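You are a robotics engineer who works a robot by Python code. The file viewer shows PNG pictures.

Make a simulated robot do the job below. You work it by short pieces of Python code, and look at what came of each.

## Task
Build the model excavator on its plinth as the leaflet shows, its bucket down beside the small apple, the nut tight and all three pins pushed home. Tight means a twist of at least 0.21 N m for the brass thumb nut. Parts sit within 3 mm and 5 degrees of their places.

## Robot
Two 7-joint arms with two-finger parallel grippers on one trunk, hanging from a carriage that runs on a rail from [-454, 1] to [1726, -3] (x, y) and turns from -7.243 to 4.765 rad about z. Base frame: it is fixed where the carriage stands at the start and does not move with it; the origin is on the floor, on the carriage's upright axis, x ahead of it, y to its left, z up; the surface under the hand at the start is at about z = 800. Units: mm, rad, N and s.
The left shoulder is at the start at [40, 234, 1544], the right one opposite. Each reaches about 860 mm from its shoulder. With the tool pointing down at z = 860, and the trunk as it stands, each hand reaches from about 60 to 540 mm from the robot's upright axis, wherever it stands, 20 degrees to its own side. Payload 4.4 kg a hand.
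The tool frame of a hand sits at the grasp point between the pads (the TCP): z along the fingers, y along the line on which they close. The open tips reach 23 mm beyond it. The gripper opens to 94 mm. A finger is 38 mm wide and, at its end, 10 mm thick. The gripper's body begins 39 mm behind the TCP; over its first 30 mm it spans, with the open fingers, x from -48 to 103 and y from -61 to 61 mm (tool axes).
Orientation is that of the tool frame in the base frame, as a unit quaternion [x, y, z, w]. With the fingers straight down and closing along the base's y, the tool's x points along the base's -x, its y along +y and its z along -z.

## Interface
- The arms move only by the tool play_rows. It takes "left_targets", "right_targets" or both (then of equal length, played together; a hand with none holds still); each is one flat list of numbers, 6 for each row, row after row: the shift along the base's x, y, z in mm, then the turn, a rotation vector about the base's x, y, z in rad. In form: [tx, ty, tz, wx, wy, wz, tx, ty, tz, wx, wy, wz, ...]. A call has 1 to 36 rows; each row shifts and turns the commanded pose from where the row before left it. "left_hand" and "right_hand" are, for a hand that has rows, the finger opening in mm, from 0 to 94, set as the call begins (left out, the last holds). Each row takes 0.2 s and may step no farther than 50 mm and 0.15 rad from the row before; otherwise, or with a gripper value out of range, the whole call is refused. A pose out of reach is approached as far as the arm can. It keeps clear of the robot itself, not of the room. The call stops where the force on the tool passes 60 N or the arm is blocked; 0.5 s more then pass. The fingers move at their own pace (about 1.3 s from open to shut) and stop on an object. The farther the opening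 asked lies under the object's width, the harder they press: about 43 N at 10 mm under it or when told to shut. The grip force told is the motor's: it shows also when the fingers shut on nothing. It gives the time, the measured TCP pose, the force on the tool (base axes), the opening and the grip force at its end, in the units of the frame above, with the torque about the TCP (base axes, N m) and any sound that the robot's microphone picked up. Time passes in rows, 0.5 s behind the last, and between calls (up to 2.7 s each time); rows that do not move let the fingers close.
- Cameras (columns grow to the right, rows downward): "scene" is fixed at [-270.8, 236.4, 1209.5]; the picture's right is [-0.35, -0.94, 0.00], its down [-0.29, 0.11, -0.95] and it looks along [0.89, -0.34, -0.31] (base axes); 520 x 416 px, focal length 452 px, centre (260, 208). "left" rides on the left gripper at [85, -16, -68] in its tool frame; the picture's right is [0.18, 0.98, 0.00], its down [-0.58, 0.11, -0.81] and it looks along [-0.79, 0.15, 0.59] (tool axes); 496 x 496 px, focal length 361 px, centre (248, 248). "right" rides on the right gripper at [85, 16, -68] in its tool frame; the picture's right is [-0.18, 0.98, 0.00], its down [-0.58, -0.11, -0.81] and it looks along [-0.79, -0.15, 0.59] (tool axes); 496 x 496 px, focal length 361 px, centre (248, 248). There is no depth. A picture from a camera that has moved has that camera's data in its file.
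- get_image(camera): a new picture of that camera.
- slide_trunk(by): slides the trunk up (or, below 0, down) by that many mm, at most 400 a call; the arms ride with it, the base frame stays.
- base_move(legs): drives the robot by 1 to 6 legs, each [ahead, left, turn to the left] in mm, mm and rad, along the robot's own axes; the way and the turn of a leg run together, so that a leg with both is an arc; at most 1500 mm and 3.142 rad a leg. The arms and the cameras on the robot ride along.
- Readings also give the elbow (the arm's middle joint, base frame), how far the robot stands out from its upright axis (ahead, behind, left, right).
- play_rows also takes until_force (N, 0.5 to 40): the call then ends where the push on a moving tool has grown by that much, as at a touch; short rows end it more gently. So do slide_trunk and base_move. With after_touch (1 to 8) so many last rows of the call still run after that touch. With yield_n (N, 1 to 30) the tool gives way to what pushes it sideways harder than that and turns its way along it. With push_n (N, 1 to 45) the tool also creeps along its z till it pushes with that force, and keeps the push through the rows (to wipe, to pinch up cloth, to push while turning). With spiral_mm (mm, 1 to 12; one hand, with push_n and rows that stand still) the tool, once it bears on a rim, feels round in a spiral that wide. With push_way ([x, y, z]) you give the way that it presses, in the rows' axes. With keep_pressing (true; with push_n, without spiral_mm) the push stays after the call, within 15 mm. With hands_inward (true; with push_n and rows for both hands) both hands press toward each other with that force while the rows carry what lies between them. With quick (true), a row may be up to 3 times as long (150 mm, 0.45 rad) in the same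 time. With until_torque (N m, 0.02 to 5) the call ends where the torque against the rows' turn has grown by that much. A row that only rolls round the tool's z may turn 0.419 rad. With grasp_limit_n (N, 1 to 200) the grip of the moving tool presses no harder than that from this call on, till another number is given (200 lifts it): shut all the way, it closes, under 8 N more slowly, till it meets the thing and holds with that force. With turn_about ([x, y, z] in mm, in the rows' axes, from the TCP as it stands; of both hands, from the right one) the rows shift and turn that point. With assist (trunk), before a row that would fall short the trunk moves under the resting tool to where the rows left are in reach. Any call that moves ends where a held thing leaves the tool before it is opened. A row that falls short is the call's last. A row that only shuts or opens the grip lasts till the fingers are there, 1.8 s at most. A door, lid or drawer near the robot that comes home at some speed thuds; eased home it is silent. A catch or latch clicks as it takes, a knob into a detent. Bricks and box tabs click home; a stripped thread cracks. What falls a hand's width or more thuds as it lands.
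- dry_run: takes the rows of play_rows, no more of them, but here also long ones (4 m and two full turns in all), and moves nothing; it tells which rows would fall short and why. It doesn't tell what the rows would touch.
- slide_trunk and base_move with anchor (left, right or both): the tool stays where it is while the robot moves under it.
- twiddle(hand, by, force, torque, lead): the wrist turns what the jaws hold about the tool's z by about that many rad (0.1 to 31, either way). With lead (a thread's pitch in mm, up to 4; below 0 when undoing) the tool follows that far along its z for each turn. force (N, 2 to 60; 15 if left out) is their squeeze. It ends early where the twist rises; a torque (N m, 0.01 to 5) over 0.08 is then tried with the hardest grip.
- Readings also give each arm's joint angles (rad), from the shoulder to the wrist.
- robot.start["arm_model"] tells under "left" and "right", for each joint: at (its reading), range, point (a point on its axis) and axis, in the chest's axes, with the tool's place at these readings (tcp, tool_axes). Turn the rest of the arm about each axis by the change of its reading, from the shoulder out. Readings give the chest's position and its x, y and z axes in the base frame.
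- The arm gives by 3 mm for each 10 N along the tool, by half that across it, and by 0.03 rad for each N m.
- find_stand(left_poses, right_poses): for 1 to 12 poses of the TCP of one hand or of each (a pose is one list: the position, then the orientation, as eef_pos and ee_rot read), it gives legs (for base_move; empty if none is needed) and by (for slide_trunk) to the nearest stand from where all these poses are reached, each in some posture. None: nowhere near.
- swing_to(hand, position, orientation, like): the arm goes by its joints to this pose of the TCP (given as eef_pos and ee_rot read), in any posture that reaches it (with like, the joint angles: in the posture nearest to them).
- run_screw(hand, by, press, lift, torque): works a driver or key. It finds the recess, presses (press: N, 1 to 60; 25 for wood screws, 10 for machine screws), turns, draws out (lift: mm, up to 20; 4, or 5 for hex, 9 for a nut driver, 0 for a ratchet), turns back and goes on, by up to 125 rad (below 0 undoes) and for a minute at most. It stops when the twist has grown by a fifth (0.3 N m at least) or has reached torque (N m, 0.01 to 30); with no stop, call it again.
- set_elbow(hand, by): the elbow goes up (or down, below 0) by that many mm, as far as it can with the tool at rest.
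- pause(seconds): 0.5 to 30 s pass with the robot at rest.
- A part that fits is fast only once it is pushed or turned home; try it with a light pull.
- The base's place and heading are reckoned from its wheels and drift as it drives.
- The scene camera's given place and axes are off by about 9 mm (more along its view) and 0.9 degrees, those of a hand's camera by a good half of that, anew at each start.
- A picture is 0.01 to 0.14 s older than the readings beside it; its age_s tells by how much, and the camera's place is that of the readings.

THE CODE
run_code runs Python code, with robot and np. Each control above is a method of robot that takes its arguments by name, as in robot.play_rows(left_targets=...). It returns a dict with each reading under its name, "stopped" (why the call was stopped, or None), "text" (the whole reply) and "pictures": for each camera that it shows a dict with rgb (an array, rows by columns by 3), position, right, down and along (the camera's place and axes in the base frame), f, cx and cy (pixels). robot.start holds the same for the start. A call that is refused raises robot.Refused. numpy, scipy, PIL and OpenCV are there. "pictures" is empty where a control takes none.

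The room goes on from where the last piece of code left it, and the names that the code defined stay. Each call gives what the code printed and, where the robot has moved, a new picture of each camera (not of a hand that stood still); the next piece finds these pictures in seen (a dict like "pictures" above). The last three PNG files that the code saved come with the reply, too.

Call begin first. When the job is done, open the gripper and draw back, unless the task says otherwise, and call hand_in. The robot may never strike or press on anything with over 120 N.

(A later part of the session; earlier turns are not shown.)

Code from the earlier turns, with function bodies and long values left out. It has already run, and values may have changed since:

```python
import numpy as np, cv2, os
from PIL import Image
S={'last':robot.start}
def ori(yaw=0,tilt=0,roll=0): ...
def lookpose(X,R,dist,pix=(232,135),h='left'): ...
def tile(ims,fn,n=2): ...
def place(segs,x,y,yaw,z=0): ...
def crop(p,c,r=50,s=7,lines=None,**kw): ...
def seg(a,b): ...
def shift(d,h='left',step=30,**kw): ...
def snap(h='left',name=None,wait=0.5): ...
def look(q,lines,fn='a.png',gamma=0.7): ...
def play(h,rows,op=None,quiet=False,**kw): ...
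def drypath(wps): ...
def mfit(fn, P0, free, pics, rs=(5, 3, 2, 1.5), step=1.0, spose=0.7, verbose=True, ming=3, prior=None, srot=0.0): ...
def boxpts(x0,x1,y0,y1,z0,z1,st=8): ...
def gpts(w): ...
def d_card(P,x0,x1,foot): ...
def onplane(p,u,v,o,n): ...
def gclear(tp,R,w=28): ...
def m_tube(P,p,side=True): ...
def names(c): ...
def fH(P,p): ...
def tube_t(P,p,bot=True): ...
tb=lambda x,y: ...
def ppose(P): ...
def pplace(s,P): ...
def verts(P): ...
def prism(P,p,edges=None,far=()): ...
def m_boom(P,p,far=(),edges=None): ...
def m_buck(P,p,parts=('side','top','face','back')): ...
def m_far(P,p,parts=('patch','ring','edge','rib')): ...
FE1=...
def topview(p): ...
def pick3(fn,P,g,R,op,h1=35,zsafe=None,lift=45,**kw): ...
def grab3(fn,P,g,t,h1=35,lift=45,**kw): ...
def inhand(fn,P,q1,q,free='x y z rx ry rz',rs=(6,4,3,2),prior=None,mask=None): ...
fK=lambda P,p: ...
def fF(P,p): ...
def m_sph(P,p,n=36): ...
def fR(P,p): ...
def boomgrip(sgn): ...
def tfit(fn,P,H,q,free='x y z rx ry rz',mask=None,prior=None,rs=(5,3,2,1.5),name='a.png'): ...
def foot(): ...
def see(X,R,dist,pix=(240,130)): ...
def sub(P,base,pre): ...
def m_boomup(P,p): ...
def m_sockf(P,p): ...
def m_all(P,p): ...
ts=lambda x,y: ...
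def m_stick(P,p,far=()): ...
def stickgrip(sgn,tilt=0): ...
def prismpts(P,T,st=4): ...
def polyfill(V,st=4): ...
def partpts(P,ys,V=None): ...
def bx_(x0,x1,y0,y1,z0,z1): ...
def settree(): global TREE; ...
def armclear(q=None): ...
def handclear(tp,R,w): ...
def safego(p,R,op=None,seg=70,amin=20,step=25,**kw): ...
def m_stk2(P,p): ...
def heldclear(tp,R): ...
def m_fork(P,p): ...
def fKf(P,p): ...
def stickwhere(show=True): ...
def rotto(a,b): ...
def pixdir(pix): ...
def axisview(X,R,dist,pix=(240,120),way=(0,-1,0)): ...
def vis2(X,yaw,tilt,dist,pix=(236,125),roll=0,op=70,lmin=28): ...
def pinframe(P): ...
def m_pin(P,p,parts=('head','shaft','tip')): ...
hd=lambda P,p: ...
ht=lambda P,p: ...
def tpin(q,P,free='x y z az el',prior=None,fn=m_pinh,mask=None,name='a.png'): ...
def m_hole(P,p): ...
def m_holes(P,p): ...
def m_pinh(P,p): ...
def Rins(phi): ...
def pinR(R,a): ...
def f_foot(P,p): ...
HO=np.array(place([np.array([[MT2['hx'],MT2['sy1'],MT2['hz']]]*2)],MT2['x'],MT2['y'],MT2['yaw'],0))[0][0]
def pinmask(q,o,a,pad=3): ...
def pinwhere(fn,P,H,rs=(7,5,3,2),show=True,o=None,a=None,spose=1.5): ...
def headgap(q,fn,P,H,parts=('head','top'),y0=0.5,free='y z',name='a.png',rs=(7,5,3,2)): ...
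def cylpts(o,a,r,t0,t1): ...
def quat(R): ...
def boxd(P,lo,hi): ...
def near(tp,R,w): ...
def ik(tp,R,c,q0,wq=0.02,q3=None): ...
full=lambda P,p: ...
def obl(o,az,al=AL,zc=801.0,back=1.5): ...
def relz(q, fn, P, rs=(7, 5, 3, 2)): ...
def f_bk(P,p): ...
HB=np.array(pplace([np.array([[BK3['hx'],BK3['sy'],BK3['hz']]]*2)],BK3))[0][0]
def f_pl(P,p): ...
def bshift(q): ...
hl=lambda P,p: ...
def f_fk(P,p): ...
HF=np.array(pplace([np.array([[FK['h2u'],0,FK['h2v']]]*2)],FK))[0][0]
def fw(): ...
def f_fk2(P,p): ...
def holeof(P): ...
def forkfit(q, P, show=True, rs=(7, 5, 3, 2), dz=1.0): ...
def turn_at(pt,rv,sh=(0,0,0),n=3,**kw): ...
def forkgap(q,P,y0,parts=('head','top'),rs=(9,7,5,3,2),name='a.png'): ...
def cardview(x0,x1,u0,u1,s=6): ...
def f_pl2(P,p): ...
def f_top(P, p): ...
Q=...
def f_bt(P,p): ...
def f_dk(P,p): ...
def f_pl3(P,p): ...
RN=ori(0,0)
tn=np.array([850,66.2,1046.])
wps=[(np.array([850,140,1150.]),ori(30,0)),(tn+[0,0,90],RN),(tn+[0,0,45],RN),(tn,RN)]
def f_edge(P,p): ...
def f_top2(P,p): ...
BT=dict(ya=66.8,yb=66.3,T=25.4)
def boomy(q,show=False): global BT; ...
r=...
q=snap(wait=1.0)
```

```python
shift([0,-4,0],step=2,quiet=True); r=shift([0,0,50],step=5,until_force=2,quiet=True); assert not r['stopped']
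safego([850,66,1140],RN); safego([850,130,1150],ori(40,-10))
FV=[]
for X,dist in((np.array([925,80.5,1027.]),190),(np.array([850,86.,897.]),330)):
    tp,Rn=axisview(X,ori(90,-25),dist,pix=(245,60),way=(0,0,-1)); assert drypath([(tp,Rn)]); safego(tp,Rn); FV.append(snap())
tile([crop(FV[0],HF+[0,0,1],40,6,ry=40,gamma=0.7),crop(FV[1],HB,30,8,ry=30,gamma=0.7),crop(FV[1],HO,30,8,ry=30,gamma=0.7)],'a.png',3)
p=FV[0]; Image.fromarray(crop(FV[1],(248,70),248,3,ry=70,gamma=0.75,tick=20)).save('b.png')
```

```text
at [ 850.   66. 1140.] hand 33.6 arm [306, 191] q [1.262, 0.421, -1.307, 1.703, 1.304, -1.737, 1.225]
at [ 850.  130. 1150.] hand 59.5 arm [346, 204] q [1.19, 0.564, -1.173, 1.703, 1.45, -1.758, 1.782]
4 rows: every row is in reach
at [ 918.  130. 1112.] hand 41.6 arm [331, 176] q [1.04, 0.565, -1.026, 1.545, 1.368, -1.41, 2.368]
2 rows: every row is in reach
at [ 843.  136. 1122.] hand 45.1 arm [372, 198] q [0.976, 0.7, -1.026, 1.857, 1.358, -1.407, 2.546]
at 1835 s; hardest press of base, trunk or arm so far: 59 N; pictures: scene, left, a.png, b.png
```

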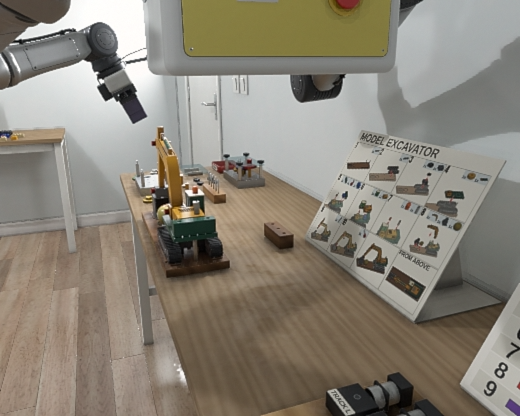

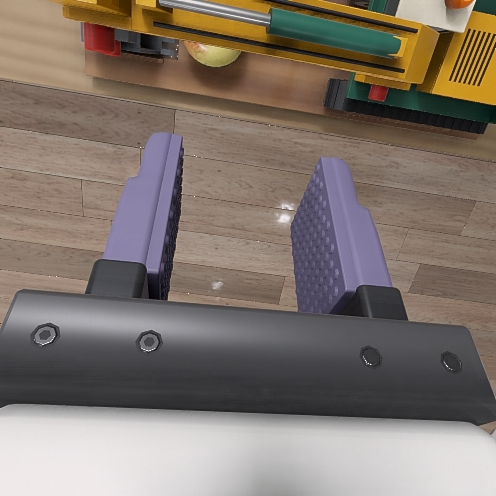

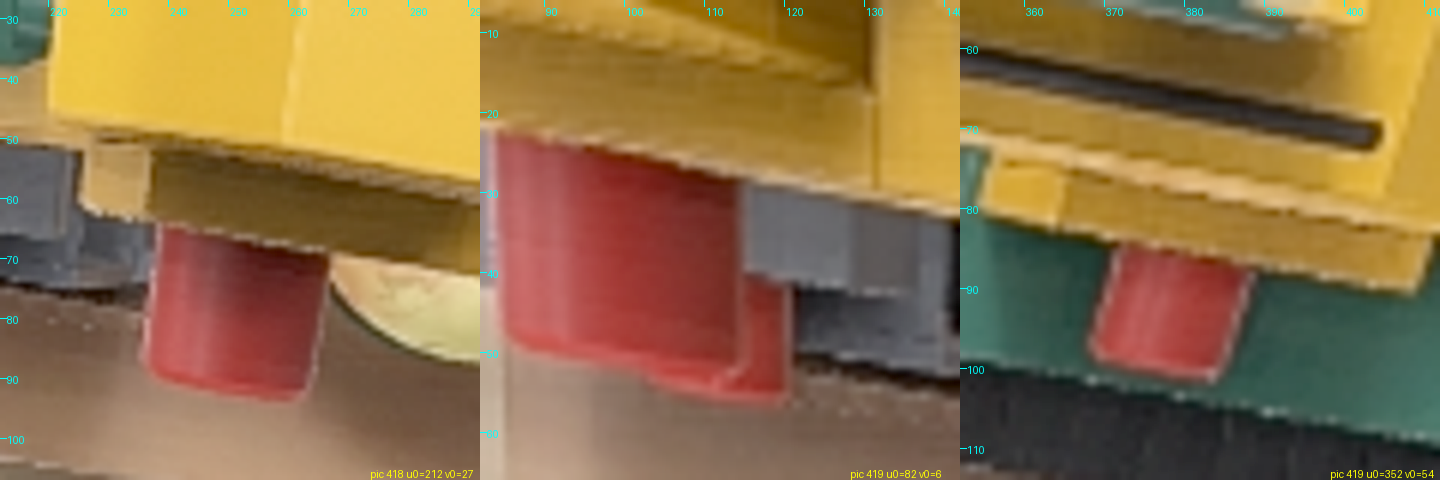

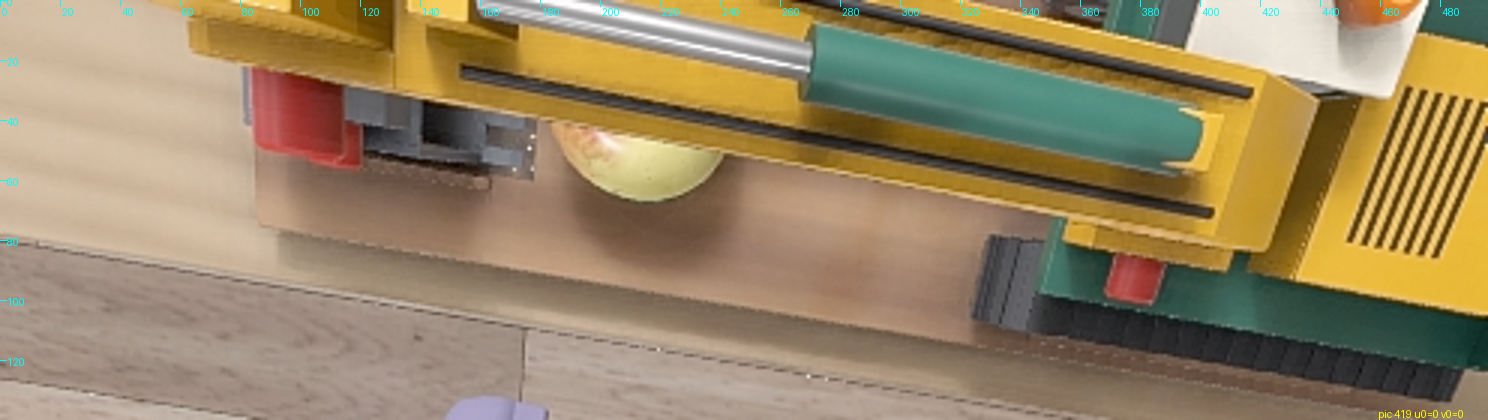

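```python
safego([830,220,1120],ori(90,-40),op=94)
Rn=ori(90,-88); tp=lookpose(np.array([805,66,925.]),Rn,400,(245,140)); print(tp)
if drypath([(tp,Rn)]): safego(tp,Rn,op=94)
q=snap(); print(handclear(q['TP'],q['TR'],94),armclear(),S['last']['left_grip_width'],S['last']['right_grip_width'])
Image.fromarray(crop(q,(248,150),248,3,ry=150,gamma=0.75,tick=50)).save('a.png')
```

```text
at [ 830.  220. 1120.] hand 61.7 arm [413, 265] q [0.806, 0.908, -0.85, 1.824, 1.688, -1.285, 2.255]
[ 830.287  308.672 1079.189]
3 rows: every row is in reach
at [ 830.  309. 1079.] hand 134.0 arm [386, 346] q [0.422, 0.824, -0.48, 1.367, 2.45, -1.405, 1.496]
(np.float64(199.8), np.float64(260.2)) [386, 346] 94.0 94.1
at 1839 s; hardest press of base, trunk or arm so far: 59 N; pictures: scene, left, a.png
```

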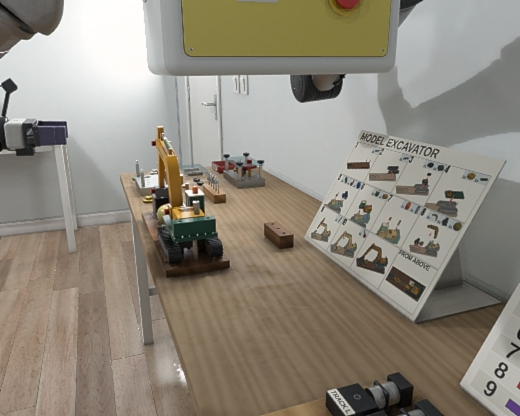

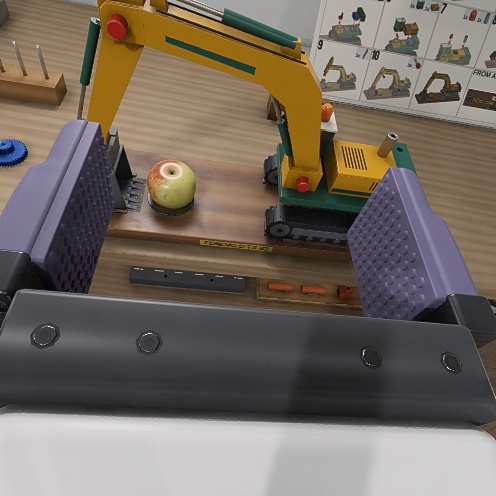

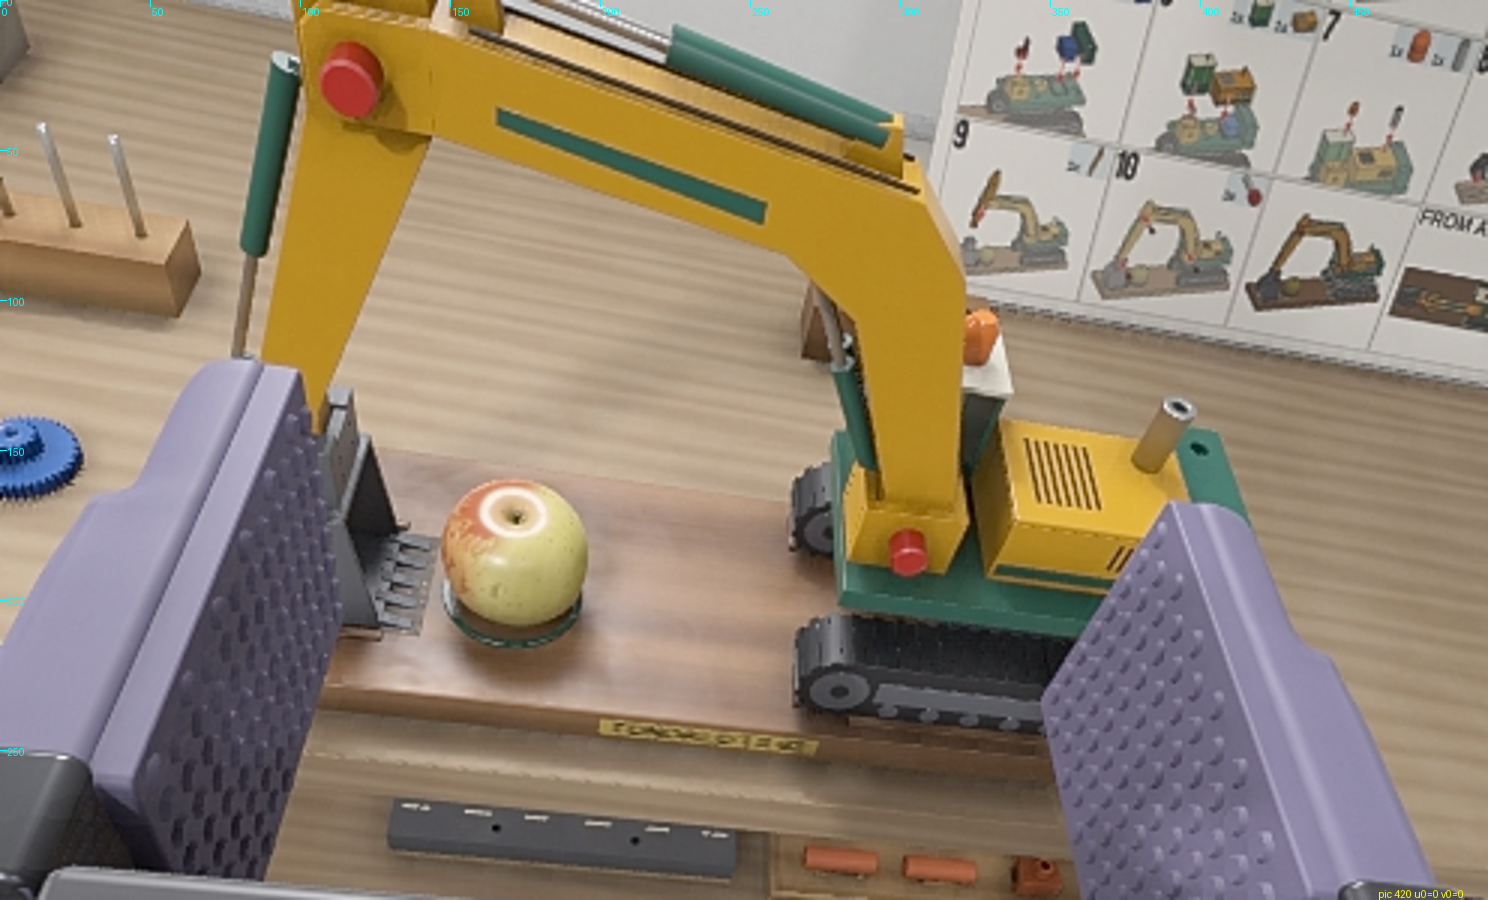

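Request:
hand_in()

```text
Handed in.
```

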